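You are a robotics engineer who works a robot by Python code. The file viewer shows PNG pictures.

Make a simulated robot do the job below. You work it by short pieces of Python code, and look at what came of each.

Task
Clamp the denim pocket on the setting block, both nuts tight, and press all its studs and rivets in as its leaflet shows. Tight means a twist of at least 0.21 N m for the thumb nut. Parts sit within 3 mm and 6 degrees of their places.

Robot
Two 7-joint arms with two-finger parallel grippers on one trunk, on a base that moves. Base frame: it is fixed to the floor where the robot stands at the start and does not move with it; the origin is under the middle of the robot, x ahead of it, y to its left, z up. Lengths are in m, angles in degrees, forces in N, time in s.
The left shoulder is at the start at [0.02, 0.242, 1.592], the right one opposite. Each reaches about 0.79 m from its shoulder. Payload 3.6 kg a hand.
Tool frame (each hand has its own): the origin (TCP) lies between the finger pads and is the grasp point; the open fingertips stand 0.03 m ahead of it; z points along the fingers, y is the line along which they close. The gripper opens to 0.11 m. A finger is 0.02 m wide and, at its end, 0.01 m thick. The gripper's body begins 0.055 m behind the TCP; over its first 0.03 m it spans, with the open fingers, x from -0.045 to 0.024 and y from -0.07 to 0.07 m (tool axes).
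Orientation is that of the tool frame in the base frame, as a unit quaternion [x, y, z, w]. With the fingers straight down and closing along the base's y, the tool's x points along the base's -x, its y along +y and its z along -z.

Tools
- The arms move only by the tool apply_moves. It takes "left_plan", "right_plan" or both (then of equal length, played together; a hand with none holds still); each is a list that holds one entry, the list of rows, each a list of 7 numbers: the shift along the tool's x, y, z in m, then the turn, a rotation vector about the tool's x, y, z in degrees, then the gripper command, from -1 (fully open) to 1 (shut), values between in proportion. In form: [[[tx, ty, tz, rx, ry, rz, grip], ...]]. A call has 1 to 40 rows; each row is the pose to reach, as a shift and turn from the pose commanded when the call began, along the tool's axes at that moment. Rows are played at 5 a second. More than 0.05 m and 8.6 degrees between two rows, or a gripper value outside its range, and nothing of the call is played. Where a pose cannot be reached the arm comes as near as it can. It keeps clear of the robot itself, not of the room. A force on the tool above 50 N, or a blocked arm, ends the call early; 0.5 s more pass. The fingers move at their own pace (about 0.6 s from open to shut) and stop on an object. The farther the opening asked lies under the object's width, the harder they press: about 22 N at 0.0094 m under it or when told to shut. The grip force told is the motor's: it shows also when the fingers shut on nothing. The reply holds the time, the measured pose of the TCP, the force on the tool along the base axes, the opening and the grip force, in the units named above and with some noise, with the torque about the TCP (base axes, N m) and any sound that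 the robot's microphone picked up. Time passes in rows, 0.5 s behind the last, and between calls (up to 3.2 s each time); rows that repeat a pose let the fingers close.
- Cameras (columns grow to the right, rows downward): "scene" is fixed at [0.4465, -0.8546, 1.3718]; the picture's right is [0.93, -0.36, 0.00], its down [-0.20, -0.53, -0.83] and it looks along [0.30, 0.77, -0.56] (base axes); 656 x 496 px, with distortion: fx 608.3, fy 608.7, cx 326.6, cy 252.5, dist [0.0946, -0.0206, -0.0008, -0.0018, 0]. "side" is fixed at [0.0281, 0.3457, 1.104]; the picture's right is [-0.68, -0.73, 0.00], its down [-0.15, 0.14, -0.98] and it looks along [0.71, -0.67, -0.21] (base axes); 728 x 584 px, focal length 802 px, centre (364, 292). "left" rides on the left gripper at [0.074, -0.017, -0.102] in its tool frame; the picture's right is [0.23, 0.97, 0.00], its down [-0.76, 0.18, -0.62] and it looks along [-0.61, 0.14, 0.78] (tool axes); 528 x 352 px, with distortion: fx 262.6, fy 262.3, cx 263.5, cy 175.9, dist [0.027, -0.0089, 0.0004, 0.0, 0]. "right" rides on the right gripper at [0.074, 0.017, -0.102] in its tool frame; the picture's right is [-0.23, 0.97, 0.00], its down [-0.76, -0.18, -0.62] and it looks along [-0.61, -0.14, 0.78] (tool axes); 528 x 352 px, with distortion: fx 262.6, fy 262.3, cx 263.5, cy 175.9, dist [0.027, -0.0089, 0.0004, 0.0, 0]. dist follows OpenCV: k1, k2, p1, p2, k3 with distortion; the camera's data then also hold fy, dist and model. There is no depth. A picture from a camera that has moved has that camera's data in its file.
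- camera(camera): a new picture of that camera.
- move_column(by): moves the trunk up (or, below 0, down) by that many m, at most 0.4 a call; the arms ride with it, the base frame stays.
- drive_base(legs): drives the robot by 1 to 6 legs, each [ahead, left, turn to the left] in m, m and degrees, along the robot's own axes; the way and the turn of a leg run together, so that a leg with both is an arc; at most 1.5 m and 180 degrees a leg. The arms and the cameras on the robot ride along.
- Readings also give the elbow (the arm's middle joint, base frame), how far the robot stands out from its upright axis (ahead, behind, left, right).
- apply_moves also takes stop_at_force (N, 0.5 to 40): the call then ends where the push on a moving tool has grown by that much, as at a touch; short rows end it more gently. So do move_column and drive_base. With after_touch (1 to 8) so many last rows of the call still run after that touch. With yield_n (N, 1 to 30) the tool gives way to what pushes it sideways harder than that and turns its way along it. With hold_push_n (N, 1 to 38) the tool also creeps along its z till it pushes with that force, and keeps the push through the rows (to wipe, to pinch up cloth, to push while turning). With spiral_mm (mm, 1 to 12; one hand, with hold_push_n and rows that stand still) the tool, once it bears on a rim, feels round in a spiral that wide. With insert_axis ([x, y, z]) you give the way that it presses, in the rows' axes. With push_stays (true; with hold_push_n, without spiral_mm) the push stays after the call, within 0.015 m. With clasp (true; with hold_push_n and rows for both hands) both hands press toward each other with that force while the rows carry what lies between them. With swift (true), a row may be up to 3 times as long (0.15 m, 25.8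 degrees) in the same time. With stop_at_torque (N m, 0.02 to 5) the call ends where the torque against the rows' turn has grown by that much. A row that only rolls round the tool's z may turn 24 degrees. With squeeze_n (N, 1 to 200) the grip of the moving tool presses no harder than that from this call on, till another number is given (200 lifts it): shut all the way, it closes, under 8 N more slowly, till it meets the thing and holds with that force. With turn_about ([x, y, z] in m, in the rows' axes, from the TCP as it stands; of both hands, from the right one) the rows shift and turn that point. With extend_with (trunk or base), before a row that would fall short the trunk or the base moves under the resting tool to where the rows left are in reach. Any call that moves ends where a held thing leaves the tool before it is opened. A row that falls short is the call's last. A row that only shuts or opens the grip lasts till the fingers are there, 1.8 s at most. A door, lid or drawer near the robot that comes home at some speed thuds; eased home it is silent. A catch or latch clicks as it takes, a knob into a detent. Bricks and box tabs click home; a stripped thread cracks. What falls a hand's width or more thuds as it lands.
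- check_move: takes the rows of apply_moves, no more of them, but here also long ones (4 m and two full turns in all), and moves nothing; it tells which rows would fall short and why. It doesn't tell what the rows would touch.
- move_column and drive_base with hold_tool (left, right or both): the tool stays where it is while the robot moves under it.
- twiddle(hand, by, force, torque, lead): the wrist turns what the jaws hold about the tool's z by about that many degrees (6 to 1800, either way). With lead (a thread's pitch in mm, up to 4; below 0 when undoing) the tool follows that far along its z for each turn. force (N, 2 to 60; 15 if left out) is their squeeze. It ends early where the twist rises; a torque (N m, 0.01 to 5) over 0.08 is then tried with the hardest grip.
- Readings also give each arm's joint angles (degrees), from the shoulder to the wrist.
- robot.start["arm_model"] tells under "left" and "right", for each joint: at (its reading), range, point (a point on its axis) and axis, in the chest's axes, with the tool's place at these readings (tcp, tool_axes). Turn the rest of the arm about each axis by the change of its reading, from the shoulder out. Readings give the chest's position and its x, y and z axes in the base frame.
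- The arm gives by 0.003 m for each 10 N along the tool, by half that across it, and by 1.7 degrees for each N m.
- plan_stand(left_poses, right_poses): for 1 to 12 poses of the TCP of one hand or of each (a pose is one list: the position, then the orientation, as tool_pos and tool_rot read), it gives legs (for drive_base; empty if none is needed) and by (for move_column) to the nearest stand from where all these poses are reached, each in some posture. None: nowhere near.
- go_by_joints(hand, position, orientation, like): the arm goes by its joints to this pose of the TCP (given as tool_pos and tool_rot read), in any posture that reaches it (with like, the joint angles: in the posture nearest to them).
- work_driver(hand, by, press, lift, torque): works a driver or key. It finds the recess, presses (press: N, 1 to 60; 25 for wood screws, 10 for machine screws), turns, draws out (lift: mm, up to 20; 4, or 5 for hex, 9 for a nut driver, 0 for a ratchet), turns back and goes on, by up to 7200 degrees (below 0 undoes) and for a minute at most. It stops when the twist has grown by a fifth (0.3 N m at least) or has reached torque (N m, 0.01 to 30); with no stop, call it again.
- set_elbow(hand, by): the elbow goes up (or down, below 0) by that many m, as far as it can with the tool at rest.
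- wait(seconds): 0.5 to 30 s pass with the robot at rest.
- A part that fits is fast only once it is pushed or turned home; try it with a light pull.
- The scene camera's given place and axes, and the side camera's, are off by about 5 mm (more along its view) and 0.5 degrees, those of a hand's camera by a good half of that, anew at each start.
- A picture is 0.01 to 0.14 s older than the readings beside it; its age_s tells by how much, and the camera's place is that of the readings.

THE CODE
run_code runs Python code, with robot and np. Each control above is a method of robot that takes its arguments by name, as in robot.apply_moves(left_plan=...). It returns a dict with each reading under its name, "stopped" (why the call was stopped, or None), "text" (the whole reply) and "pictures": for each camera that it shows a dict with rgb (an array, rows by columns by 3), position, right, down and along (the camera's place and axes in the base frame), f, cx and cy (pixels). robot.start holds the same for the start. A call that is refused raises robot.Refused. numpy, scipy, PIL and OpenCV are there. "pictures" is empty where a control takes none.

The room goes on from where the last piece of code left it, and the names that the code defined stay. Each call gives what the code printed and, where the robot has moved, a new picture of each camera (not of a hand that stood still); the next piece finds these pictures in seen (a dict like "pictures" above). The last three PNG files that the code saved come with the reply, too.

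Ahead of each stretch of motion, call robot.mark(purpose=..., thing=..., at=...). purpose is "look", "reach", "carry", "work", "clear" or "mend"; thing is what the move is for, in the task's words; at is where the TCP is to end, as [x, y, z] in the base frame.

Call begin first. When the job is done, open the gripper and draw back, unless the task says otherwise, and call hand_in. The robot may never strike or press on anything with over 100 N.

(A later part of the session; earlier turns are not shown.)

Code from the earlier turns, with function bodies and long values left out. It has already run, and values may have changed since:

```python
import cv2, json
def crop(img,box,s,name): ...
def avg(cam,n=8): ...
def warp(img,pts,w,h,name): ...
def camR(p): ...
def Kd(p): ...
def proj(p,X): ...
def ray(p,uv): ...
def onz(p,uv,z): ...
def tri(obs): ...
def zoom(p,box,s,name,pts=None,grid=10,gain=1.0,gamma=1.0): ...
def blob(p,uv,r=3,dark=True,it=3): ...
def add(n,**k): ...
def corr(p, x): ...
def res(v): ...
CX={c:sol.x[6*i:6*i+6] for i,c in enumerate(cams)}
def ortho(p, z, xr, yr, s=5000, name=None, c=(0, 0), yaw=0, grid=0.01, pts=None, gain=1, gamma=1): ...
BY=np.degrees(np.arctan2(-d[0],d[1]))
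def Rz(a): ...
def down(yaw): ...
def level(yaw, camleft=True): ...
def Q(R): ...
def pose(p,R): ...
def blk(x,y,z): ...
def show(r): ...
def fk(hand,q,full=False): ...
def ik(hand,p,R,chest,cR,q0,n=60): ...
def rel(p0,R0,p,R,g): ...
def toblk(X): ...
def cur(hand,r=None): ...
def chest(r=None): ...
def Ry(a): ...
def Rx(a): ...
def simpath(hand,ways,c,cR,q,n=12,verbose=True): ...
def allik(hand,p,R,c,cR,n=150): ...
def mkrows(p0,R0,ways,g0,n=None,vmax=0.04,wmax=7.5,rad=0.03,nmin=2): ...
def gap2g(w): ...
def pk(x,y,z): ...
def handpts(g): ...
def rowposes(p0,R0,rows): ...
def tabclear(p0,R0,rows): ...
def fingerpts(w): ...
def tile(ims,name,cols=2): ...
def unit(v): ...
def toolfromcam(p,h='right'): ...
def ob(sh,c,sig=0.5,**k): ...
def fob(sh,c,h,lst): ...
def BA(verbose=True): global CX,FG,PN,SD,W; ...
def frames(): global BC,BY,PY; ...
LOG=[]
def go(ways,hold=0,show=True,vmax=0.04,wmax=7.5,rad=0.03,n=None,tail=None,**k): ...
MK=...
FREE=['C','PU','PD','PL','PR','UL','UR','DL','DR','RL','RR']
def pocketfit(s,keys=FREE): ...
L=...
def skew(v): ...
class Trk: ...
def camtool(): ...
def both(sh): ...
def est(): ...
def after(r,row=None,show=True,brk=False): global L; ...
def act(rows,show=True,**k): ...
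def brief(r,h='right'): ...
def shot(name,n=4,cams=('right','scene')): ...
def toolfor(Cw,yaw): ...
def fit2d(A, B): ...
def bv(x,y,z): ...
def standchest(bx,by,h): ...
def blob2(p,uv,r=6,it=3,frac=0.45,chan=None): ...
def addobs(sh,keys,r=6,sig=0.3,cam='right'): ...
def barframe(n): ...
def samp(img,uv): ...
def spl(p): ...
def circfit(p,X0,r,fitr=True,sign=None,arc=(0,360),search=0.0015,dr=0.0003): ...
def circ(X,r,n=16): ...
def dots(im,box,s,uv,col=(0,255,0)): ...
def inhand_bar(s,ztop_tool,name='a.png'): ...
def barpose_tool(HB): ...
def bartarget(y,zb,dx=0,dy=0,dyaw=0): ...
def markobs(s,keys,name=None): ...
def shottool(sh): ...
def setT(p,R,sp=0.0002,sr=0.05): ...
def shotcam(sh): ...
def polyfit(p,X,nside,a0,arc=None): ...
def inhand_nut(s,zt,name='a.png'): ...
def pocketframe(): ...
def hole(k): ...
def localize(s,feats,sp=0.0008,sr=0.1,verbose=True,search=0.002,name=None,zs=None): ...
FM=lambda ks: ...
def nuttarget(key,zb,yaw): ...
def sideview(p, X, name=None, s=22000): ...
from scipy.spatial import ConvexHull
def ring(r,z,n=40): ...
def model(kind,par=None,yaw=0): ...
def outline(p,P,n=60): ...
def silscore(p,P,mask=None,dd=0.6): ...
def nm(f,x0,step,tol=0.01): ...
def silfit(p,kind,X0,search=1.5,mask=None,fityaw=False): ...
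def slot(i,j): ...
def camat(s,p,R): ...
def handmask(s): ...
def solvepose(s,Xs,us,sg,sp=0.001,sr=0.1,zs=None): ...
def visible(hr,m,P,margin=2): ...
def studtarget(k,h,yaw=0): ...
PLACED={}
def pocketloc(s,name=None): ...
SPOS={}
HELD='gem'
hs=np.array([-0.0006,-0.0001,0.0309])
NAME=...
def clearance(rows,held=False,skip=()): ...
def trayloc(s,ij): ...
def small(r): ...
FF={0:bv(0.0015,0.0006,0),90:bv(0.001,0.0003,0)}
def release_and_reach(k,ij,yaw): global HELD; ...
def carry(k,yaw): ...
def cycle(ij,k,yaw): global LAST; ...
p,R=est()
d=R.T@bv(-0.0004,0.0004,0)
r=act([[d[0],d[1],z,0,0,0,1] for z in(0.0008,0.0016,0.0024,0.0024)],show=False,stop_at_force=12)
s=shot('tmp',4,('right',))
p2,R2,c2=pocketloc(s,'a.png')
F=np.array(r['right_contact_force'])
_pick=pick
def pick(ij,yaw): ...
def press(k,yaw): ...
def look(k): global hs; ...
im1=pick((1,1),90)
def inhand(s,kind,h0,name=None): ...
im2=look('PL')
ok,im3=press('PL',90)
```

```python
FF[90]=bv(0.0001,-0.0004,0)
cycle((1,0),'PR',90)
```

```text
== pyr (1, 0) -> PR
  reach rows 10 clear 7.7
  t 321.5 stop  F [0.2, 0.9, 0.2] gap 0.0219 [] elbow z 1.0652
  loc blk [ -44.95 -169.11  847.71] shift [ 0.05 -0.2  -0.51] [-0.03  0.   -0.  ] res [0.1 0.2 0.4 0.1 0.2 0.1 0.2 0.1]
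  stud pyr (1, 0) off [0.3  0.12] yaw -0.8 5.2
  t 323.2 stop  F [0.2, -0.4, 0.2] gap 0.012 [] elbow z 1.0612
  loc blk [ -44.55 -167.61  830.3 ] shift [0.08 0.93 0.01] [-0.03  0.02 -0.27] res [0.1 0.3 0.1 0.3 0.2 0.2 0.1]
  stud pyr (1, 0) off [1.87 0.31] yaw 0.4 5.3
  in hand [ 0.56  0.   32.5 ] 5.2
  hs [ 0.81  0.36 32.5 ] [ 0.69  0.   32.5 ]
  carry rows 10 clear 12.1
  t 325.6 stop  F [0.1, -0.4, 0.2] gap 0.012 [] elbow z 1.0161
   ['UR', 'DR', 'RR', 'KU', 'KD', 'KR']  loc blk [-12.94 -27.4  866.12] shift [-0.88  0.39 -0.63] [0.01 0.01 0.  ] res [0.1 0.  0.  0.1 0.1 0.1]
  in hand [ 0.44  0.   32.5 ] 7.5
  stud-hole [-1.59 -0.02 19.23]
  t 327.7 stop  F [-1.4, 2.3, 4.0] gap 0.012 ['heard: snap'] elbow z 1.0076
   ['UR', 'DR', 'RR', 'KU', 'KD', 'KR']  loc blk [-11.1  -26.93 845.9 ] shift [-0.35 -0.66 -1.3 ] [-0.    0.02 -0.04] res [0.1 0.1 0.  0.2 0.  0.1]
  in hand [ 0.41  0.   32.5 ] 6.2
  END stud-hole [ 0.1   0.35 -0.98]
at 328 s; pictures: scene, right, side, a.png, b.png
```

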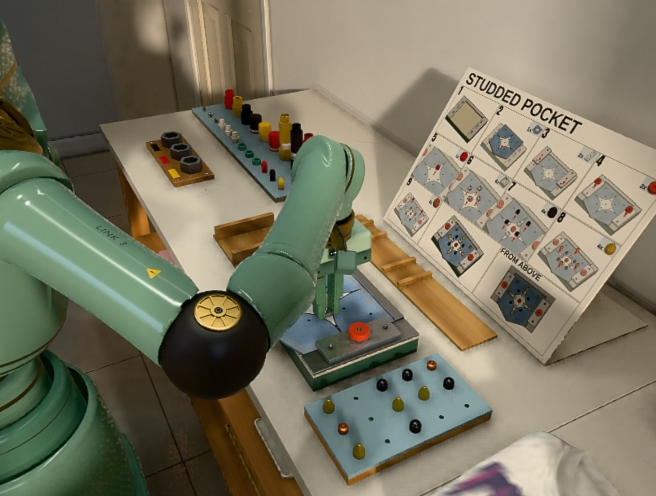

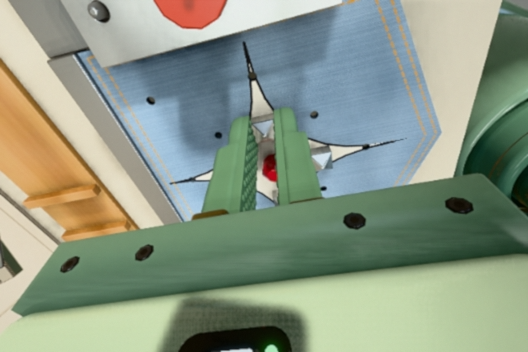

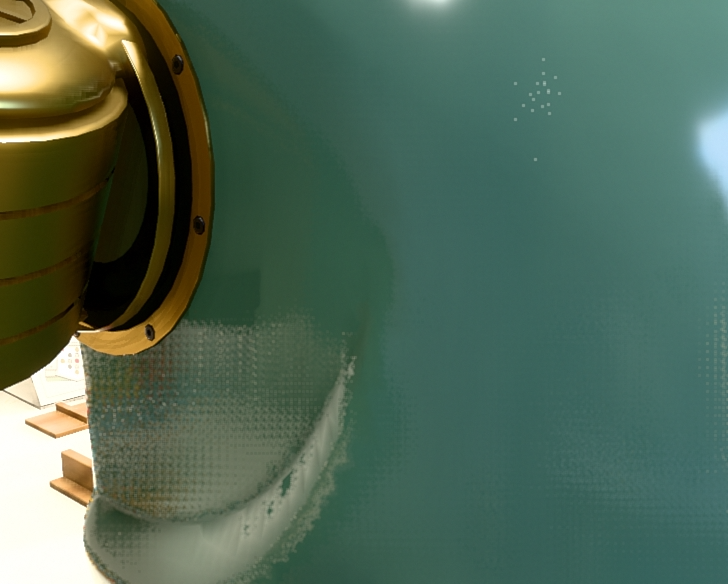

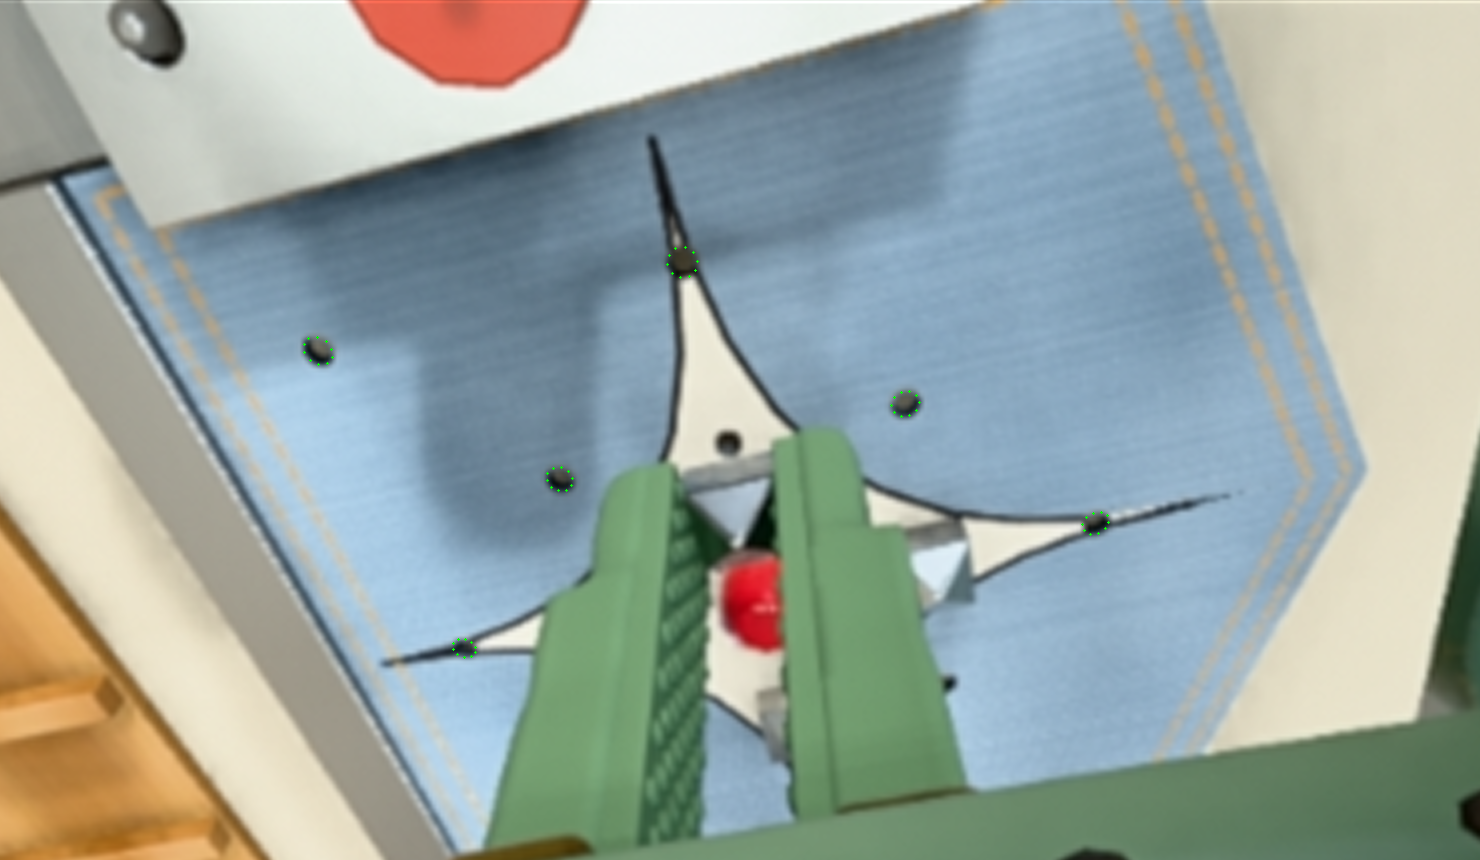

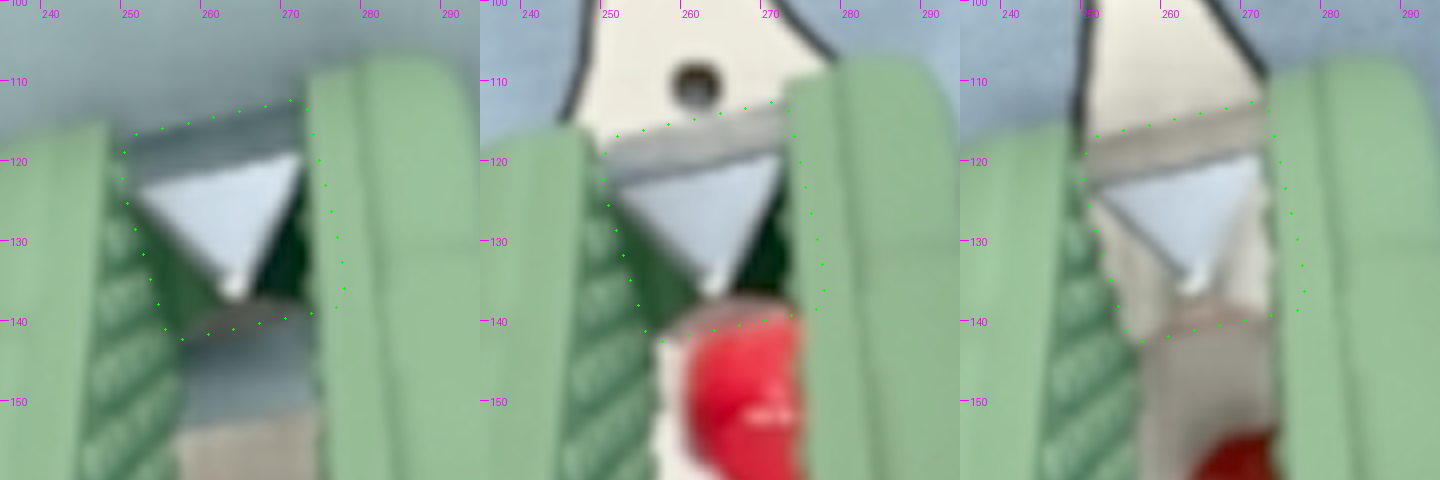

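```python
def pick(ij,yaw):
    im=_pick(ij,yaw); z=0.0311+0.3*(hs[2]-0.0314); hs[0]+=0.55*(hs[2]-z); hs[1]=0.0; hs[2]=z; assert L['right_elbow'][2]>0.94; return im
FF[90]=bv(0.0007,-0.0003,0)
cycle((2,0),'DL',90)
cycle((2,2),'DR',90)
```

```text
== dome (2, 0) -> DL
  reach rows 8 clear 8.9
  t 330.3 stop  F [0.6, -0.9, 0.2] gap 0.0221 [] elbow z 1.0395
  loc blk [  -6.46 -168.21  846.95] shift [ 0.33  0.56 -0.9 ] [-0.01  0.03 -0.02] res [0.  0.1 0.1 0.  0.3 0.1 0.2 0.2 0. ]
  stud dome (2, 0) off [ 0.07 -0.01] yaw 0 9.7
  t 331.9 stop  F [0.0, -0.8, 0.2] gap 0.013 [] elbow z 1.0336
  loc blk [  -6.81 -168.49  829.42] shift [ 0.41  0.46 -0.17] [-0.03 -0.04  0.  ] res [0.1 0.3 0.1 0.1 0.2 0.1 0.7 0.1 0.2]
  stud dome (2, 0) off [0.37 0.04] yaw 0 8.1
  in hand [-1.000e-02  0.000e+00  3.162e+01] 8.0
  hs [ 0.04  0.19 31.62] [1.000e-02 0.000e+00 3.162e+01]
  carry rows 12 clear 7.1
  t 334.7 stop  F [-0.4, 0.0, -0.4] gap 0.013 [] elbow z 1.0107
   ['C', 'PU', 'PD', 'PR', 'UL', 'UR', 'DR', 'RL', 'KU', 'KD']  loc blk [-38.14  27.79 865.13] shift [ 0.3  -0.26  0.37] [-0.03  0.01  0.03] res [0.3 0.2 0.1 0.2 0.1 0.1 0.1 0.2 0.1 0.2]
  in hand [-0.04  0.   31.17] 9.2
  stud-hole [ 1.13 -0.52 19.58]
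  t 336.6 stop  F [1.5, -1.4, 7.0] gap 0.013 ['heard: snap'] elbow z 1.0023
   ['C', 'PU', 'PD', 'PR', 'UL', 'UR', 'DR', 'RL', 'KU', 'KD']  loc blk [-39.45  28.09 845.72] shift [ 0.61  0.49 -0.48] [-0.02  0.03 -0.01] res [0.4 0.2 0.4 0.3 0.  0.1 0.1 0.1 0.3 0.4]
  in hand [ 0.46  0.   31.17] 7.0
  END stud-hole [ 0.01 -0.23  0.17]
== dome (2, 2) -> DR
  reach rows 12 clear 1.1
  t 340.3 stop  F [0.8, -0.1, 0.6] gap 0.0219 [] elbow z 1.0475
  loc blk [  -6.47 -239.41  847.46] shift [ 0.61  0.17 -0.36] [-0.01  0.08 -0.18] res [0.1 0.2 0.  0.3 0.2 0.1 0.1]
  stud dome (2, 2) off [-0.03 -0.  ] yaw 0 10.5
  t 342.1 stop  F [0.2, -0.8, -0.2] gap 0.0128 [] elbow z 1.0435
  loc blk [  -6.82 -241.63  829.08] shift [ 0.47 -0.51 -0.31] [-0.01  0.03 -0.07] res [0.  0.  0.2 0.1 0.  0.1 0.1]
  stud dome (2, 2) off [0.3  0.39] yaw 0 8.7
  in hand [-1.31  0.   31.28] 8.9
  hs [-0.96  0.14 31.28] [-1.13  0.   31.28]
  carry rows 12 clear 7.0
  t 344.9 stop  F [0.2, -0.3, 0.8] gap 0.0128 [] elbow z 1.0239
   ['UR', 'RR', 'KU', 'KR']  loc blk [-40.43 -28.37 864.21] shift [-0.38  0.37 -0.32] [-0.01  0.    0.05] res [0.  0.1 0.4 0.3]
  in hand [-1.36  0.   31.06] 10.9
  stud-hole [-1.08  0.67 18.76]
  t 347.0 stop  F [0.8, 1.4, 6.1] gap 0.0128 ['heard: snap'] elbow z 1.0113
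   ['UR', 'RR', 'KU', 'KR']  loc blk [-39.51 -29.26 845.12] shift [ 0.06  0.2  -0.23] [-0.    0.02 -0.01] res [0.  0.1 0.2 0.2]
  in hand [-1.19  0.   31.06] 7.7
  END stud-hole [-0.06 -0.09 -0.32]
at 347 s; pictures: scene, right, side, a.png, b.png
```

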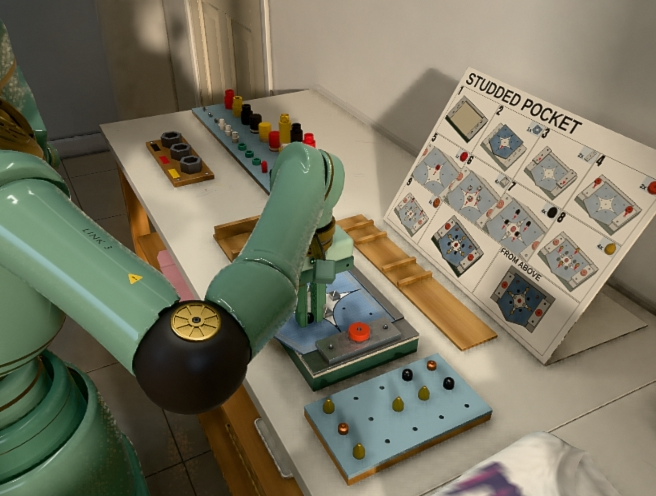

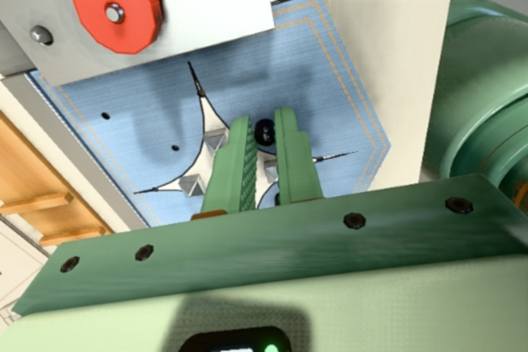

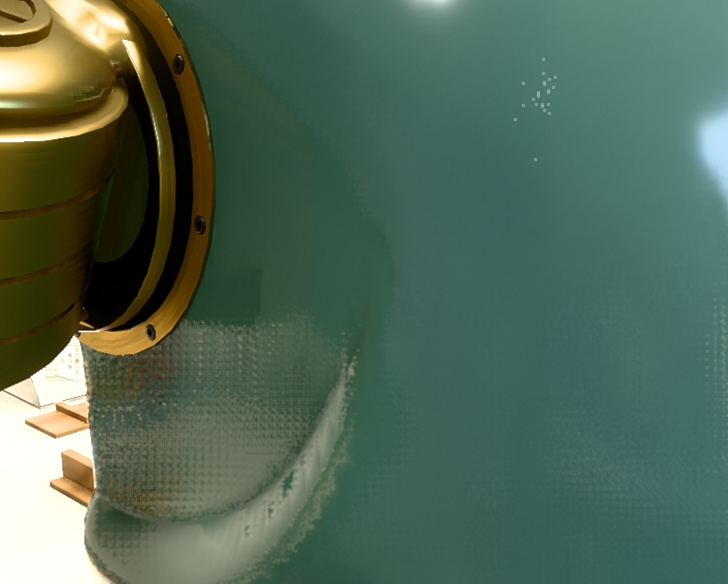

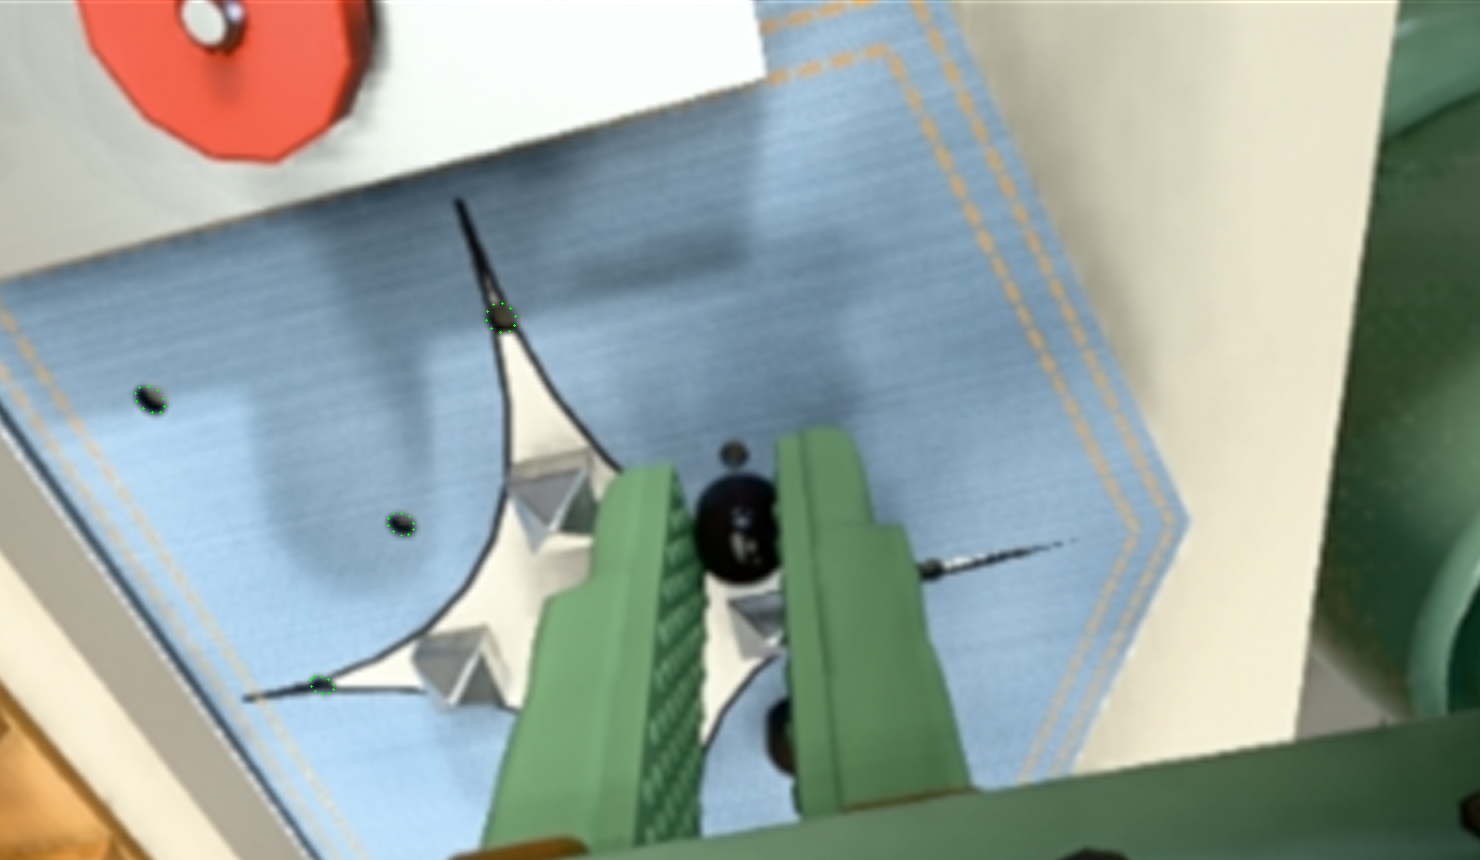

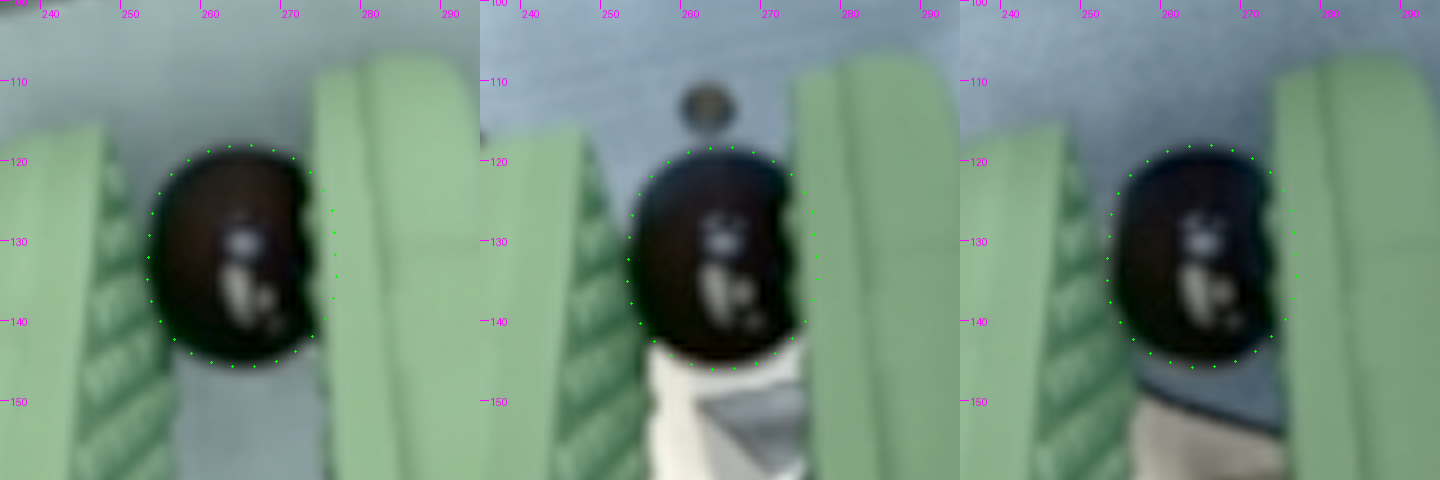

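```python
def pocketloc(s,name=None):
    hr=corr(s['right'],CX['right']); m=handmask(s); p,R=toolfromcam(s['right']); Xs=[];us=[];sg=[];pts=[];nn=[]
    if HELD:
        uv=proj(hr,model(HELD)+p+R@hs); cv2.fillConvexPoly(m,np.round(uv[ConvexHull(uv).vertices]).astype(np.int32),1)
    m2=m.copy()
    for k,kind in PLACED.items():
        uv=proj(hr,model(kind)+SPOS[k]); cv2.fillConvexPoly(m2,np.round(uv[ConvexHull(uv).vertices]).astype(np.int32),1)
    for k in MK:
        if k in PLACED:
            if not visible(hr,m,model(PLACED[k])+SPOS[k],0): continue
            X,_,q=silfit(hr,PLACED[k],SPOS[k],search=1.5); up=np.array([0,0,0.0045]); Xs.append(SPOS[k]+up); us.append(proj(hr,X+up)[0]); sg.append(0.5); pts.append(outline(hr,model(PLACED[k])+X,16)[0])
        else:
            if not visible(hr,m2,circ(hole(k),0.0012),0): continue
            X,rr,q=circfit(hr,hole(k),0.0021,fitr=False,sign=1,search=0.0015)
            if not visible(hr,m2,circ(X,0.0018),0): continue
            Xs.append(hole(k)); us.append(proj(hr,X)[0]); sg.append(0.2 if k in FREE else 0.4); pts.append(proj(hr,circ(X,rr,10)))
        nn.append(k)
    print('  ',nn,end=''); out=solvepose(s,Xs,us,sg,zs=0.0006)
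    if name: dots(zoom(hr,(80,0,450,215),3.5,None,grid=0),(80,0),3.5,np.vstack(pts)).save(name)
    return out
cycle((3,0),'UL',90)
cycle((4,1),'UR',90)
```

```text
== dome (3, 0) -> UL
  reach rows 9 clear 1.1
  t 350.0 stop  F [0.1, -0.7, -0.4] gap 0.0219 [] elbow z 1.0198
  loc blk [  31.52 -168.82  848.11] shift [ 0.42  0.38 -0.08] [-0.    0.04 -0.11] res [0.1 0.1 0.1 0.3 0.1 0.2 0.2 0. ]
  stud dome (3, 0) off [0.04 0.07] yaw 0 9.7
  t 351.7 stop  F [-0.2, 1.5, 0.5] gap 0.0127 [] elbow z 1.0123
  loc blk [  32.03 -168.09  829.24] shift [ 0.6   0.89 -0.48] [ 0.02  0.03 -0.14] res [0.1 0.1 0.2 0.2 0.2 0.1]
  stud dome (3, 0) off [ 0.99 -0.11] yaw 0 7.7
  in hand [ 0.81  0.   31.45] 7.7
  hs [ 0.66  0.88 31.45] [ 0.74  0.   31.45]
  carry rows 12 clear 7.5
  t 354.6 stop  F [0.3, -1.0, -0.1] gap 0.0127 [] elbow z 1.0059
   ['C', 'PU', 'PD', 'PL', 'UL', 'UR', 'DL', 'KU', 'KD']  loc blk [ 15.89  28.67 864.04] shift [-0.24 -0.01 -0.49] [ 0.02  0.   -0.14] res [0.5 0.2 2.5 0.2 0.3 0.5 0.1 0.2 0.2]
  in hand [ 0.77  0.   31.11] 9.5
  stud-hole [-0.83 -0.29 18.54]
  t 356.7 stop  F [0.1, 1.8, 5.7] gap 0.0127 ['heard: snap'] elbow z 0.9935
   ['C', 'PU', 'PD', 'UR', 'DL', 'KU', 'KD']  loc blk [ 16.78  29.01 845.  ] shift [-0.21  0.55  0.04] [ 0.    0.02 -0.26] res [0.7 0.  0.3 0.2 0.1 0.  0.1]
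  in hand [ 1.    0.   31.11] 7.6
  END stud-hole [ 0.08  0.07 -0.49]
== dome (4, 1) -> UR
  reach rows 11 clear 1.0
  t 360.1 stop  F [0.0, 0.0, 0.2] gap 0.0219 [] elbow z 1.0066
  loc blk [  70.05 -204.51  849.57] shift [ 0.49  0.63 -0.12] [ 0.   -0.    0.02] res [0.1 0.1 0.1 0.1 0.2 0.1 0.1]
  stud dome (4, 1) off [0.07 0.02] yaw 0 10.3
  t 361.9 stop  F [0.2, -0.1, -0.3] gap 0.0127 [] elbow z 1.0023
  loc blk [  69.2  -203.71  829.79] shift [ 0.25  1.09 -0.09] [ 0.    0.01 -0.01] res [0.1 0.1 0.1 0.1 0.1 0.2 0.1]
  stud dome (4, 1) off [0.27 0.73] yaw 0 8.9
  in hand [ 0.33  0.   31.99] 8.8
  hs [ 1.03  0.1  31.99] [ 0.68  0.   31.99]
  carry rows 11 clear 7.7
  t 364.5 stop  F [-0.3, 0.9, 0.5] gap 0.0127 [] elbow z 1.0046
   ['PD', 'PR', 'DL', 'DR', 'RR', 'KD', 'KR']  loc blk [ 17.2  -27.88 864.72] shift [ 0.14 -0.63 -0.23] [ 0.01  0.03 -0.22] res [0.1 0.3 0.1 0.3 0.1 0.1 0.1]
  in hand [ 0.47  0.   31.28] 8.9
  stud-hole [ 0.52 -0.76 19.06]
  t 366.6 stop  F [-2.2, 0.5, 7.0] gap 0.0127 ['heard: snap'] elbow z 0.995
   ['PD', 'DR', 'RR', 'KD', 'KR']  loc blk [ 16.73 -27.18 845.33] shift [ 0.01  0.28 -0.63] [ 0.01  0.02 -0.14] res [0.2 0.3 0.1 0.2 0.1]
  in hand [ 0.82  0.   31.28] 6.8
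  END stud-hole [ 0.11 -0.05 -0.33]
at 367 s; pictures: scene, right, side, a.png, b.png
```

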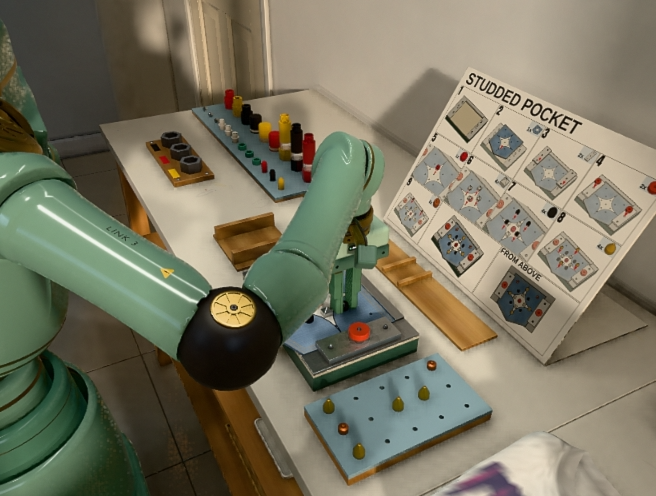

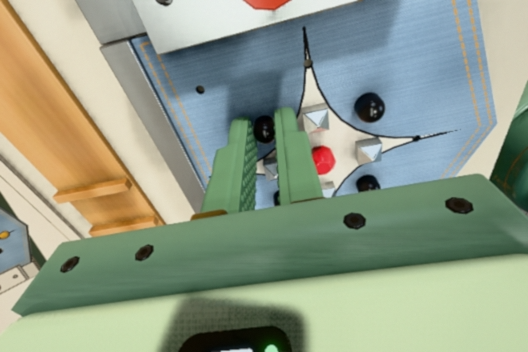

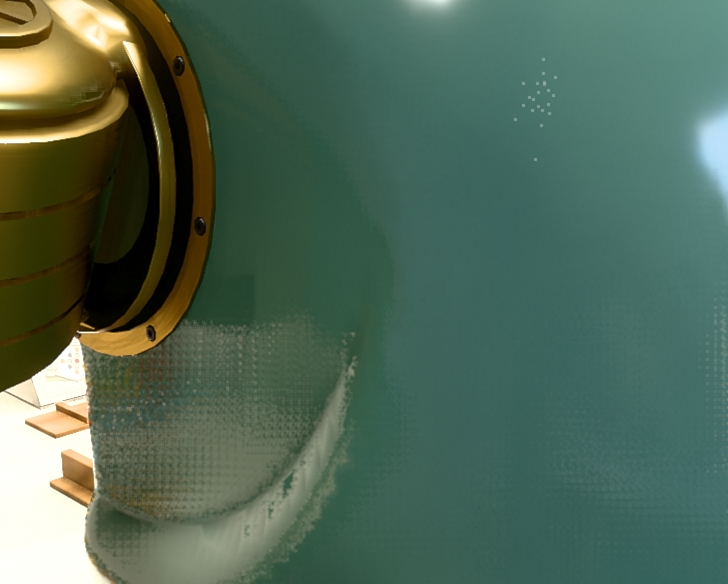

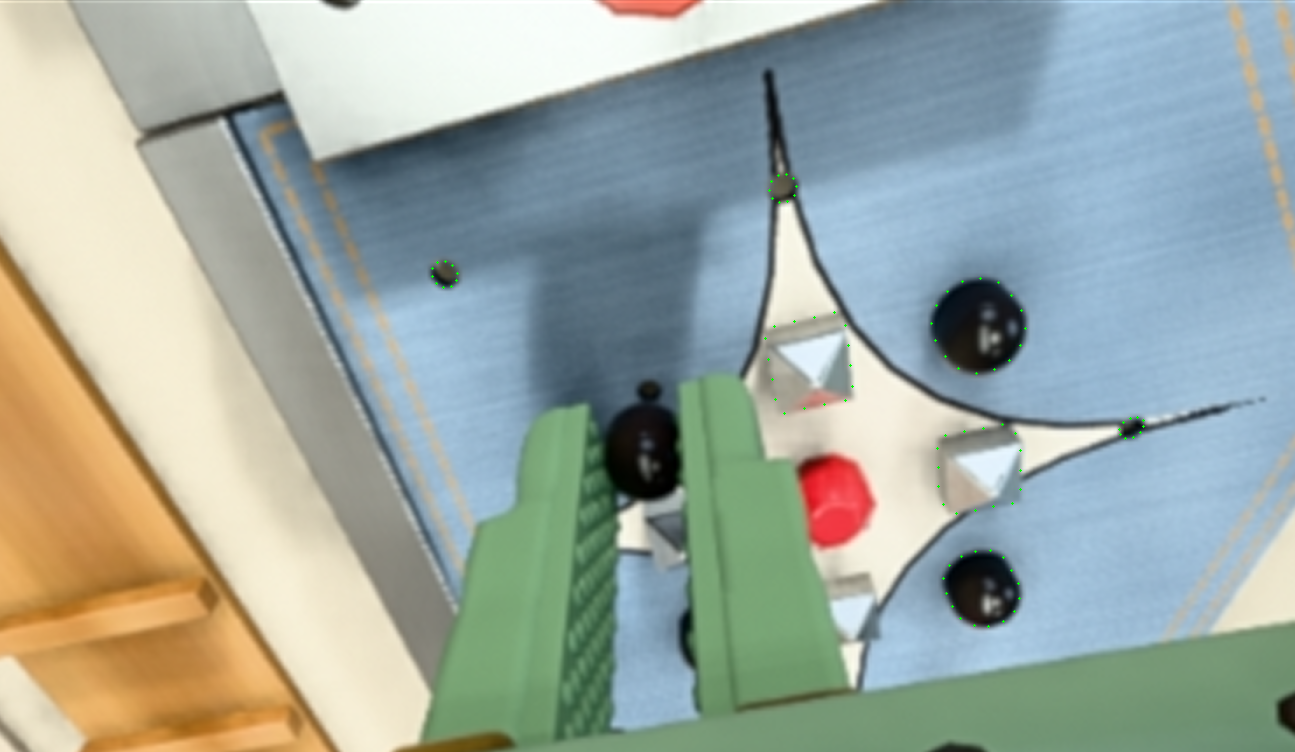

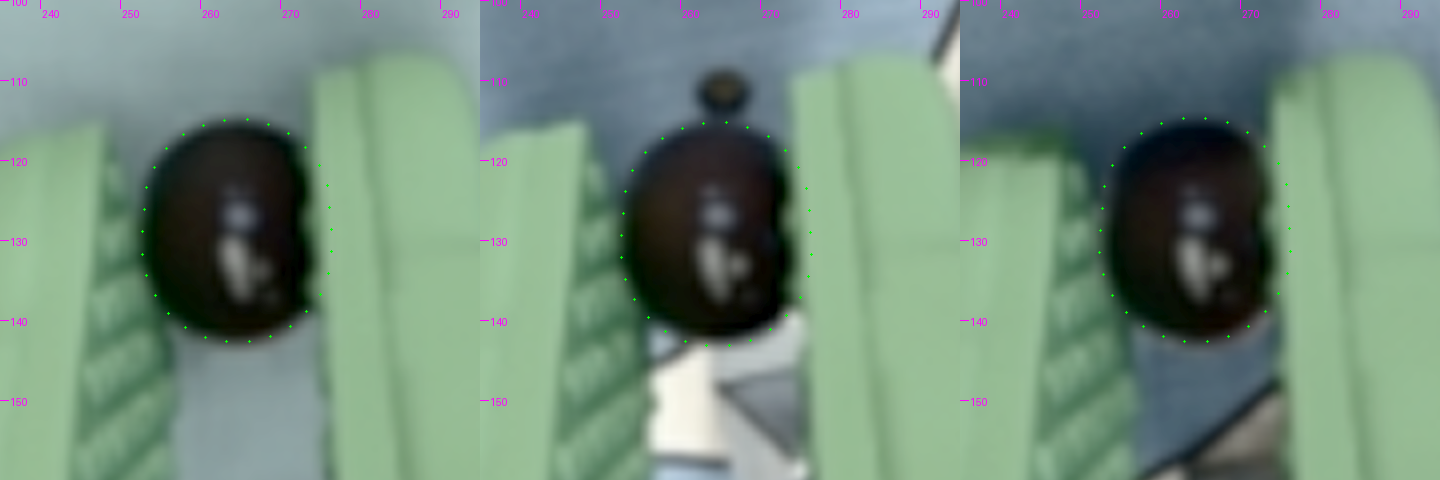

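```python
cycle((2,1),'KL',90)
```

```text
== cone (2, 1) -> KL
  reach rows 10 clear 0.9
  t 369.5 stop  F [1.0, 0.0, 0.1] gap 0.0227 [] elbow z 1.0382
  loc blk [  -6.06 -204.77  848.29] shift [ 0.28  0.02 -0.42] [-0.03  0.08 -0.04] res [0.2 0.1 0.3 0.4 0.1 0.2 0.2 0.2 0.2 0.2 0.2]
  stud cone (2, 1) off [ 0.04 -0.14] yaw 0 7.4
  t 371.3 stop  F [-0.9, 0.7, 0.5] gap 0.0127 [] elbow z 1.0366
  loc blk [  -7.15 -204.04  828.93] shift [ 0.29  0.88 -0.18] [-0.01  0.04 -0.19] res [0.  0.2 0.2 0.2 0.1 0.1 0.1 0.1 0.1 0.1]
  stud cone (2, 1) off [-0.16  0.33] yaw 0 7.5
  in hand [ 0.31  0.   31.13] 7.6
  hs [ 0.56 -0.27 31.13] [ 0.44  0.   31.13]
  carry rows 14 clear 7.9
  t 374.5 stop  F [0.3, 0.0, -0.2] gap 0.0127 [] elbow z 0.9983
   ['PU', 'PL', 'UL', 'DL', 'RL', 'KU', 'KL']  loc blk [-11.48  56.69 864.01] shift [ 0.22  0.5  -0.41] [ 0.    0.03 -0.1 ] res [0.1 0.4 0.2 0.4 0.1 0.2 0.1]
  in hand [ 0.65  0.   31.02] 5.7
  stud-hole [-2.300e-01 -1.000e-02  1.861e+01]
  t 376.5 stop  F [-0.6, 0.5, 4.2] gap 0.0127 ['heard: snap'] elbow z 0.984
   ['PU', 'PL', 'UL', 'DL', 'RL', 'KU']  loc blk [-11.06  56.54 845.01] shift [0.1  0.64 0.19] [-0.01  0.02 -0.09] res [0.2 0.5 0.3 0.4 0.1 0.2]
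  in hand [ 0.47  0.   31.02] 5.5
  END stud-hole [ 0.24 -0.13 -0.39]
at 377 s; pictures: scene, right, side, a.png, b.png
```

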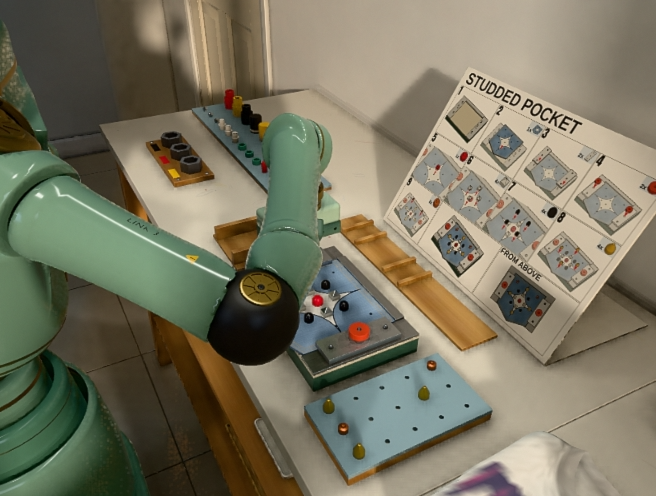

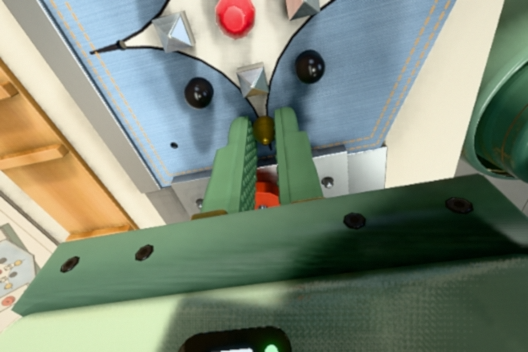

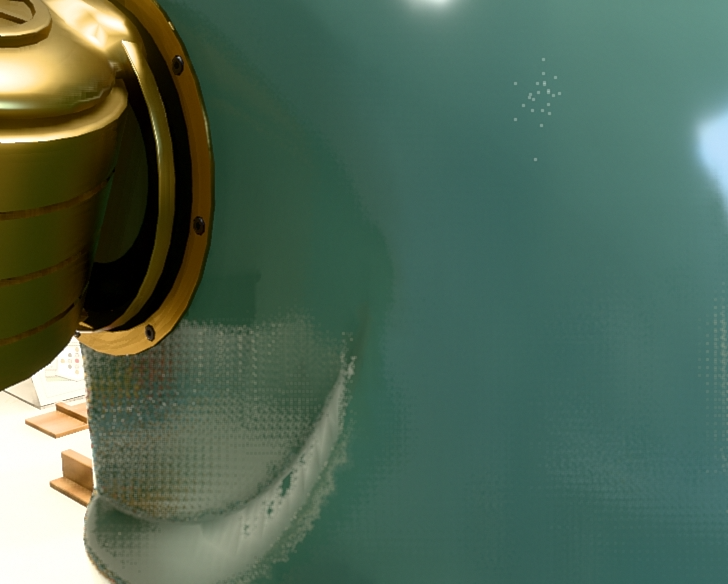

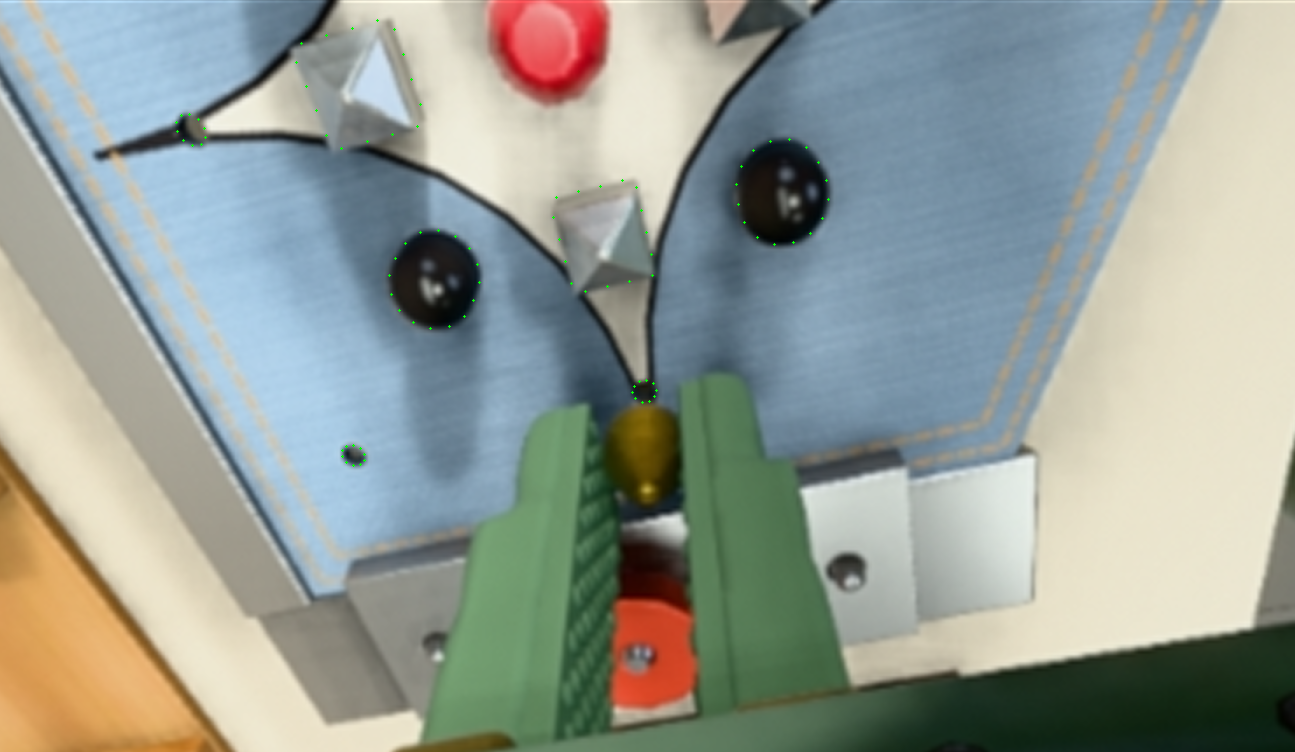

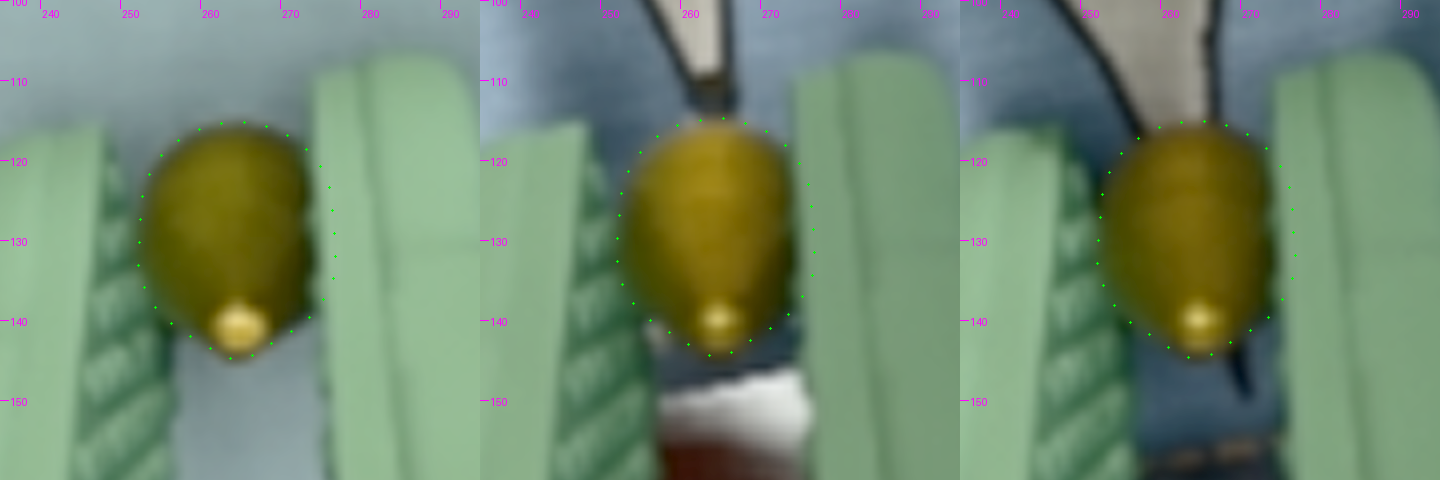

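```python
cycle((0,2),'KR',90)
```

```text
== cone (0, 2) -> KR
  reach rows 13 clear 4.5
  t 380.5 stop  F [-0.3, 0.0, -0.9] gap 0.0229 [] elbow z 1.1068
  loc blk [ -83.67 -240.15  847.73] shift [-0.03  0.29 -0.61] [-0.02  0.02 -0.01] res [0.2 0.4 0.1 0.1 0.2]
  stud cone (0, 2) off [-0.05 -0.24] yaw 0 7.7
  t 382.3 stop  F [0.6, 0.0, 0.1] gap 0.0128 [] elbow z 1.0991
  loc blk [ -82.29 -240.45  829.58] shift [0.53 0.66 0.21] [ 0.   -0.01  0.01] res [0.  0.1 0. ]
  stud cone (0, 2) off [0.79 0.02] yaw 0 7.5
  in hand [-3.000e-02  0.000e+00  3.178e+01] 7.6
  hs [-3.000e-02  6.800e-01  3.178e+01] [-3.000e-02  0.000e+00  3.178e+01]
  carry rows 12 clear 12.6
  t 385.0 stop  F [0.2, -0.5, 0.1] gap 0.0128 [] elbow z 1.0119
   ['RR', 'KD', 'KR']  loc blk [-11.57 -55.27 864.52] shift [-0.54  0.71 -0.17] [ 0.01  0.03 -0.06] res [0.1 0.2 0.3]
  in hand [ 0.23  0.   31.21] 9.4
  stud-hole [-0.26  0.36 18.92]
  t 387.1 stop  F [-2.5, 1.4, 5.7] gap 0.0128 ['heard: snap'] elbow z 1.0032
   ['RR', 'KD']  loc blk [-11.11 -55.72 845.37] shift [ 0.48  0.38 -0.33] [ 0.    0.02 -0.04] res [0.  0.2]
  in hand [ 0.25  0.   31.21] 5.1
  END stud-hole [ 0.1  -0.04 -0.23]
at 387 s; pictures: scene, right, side, a.png, b.png
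```

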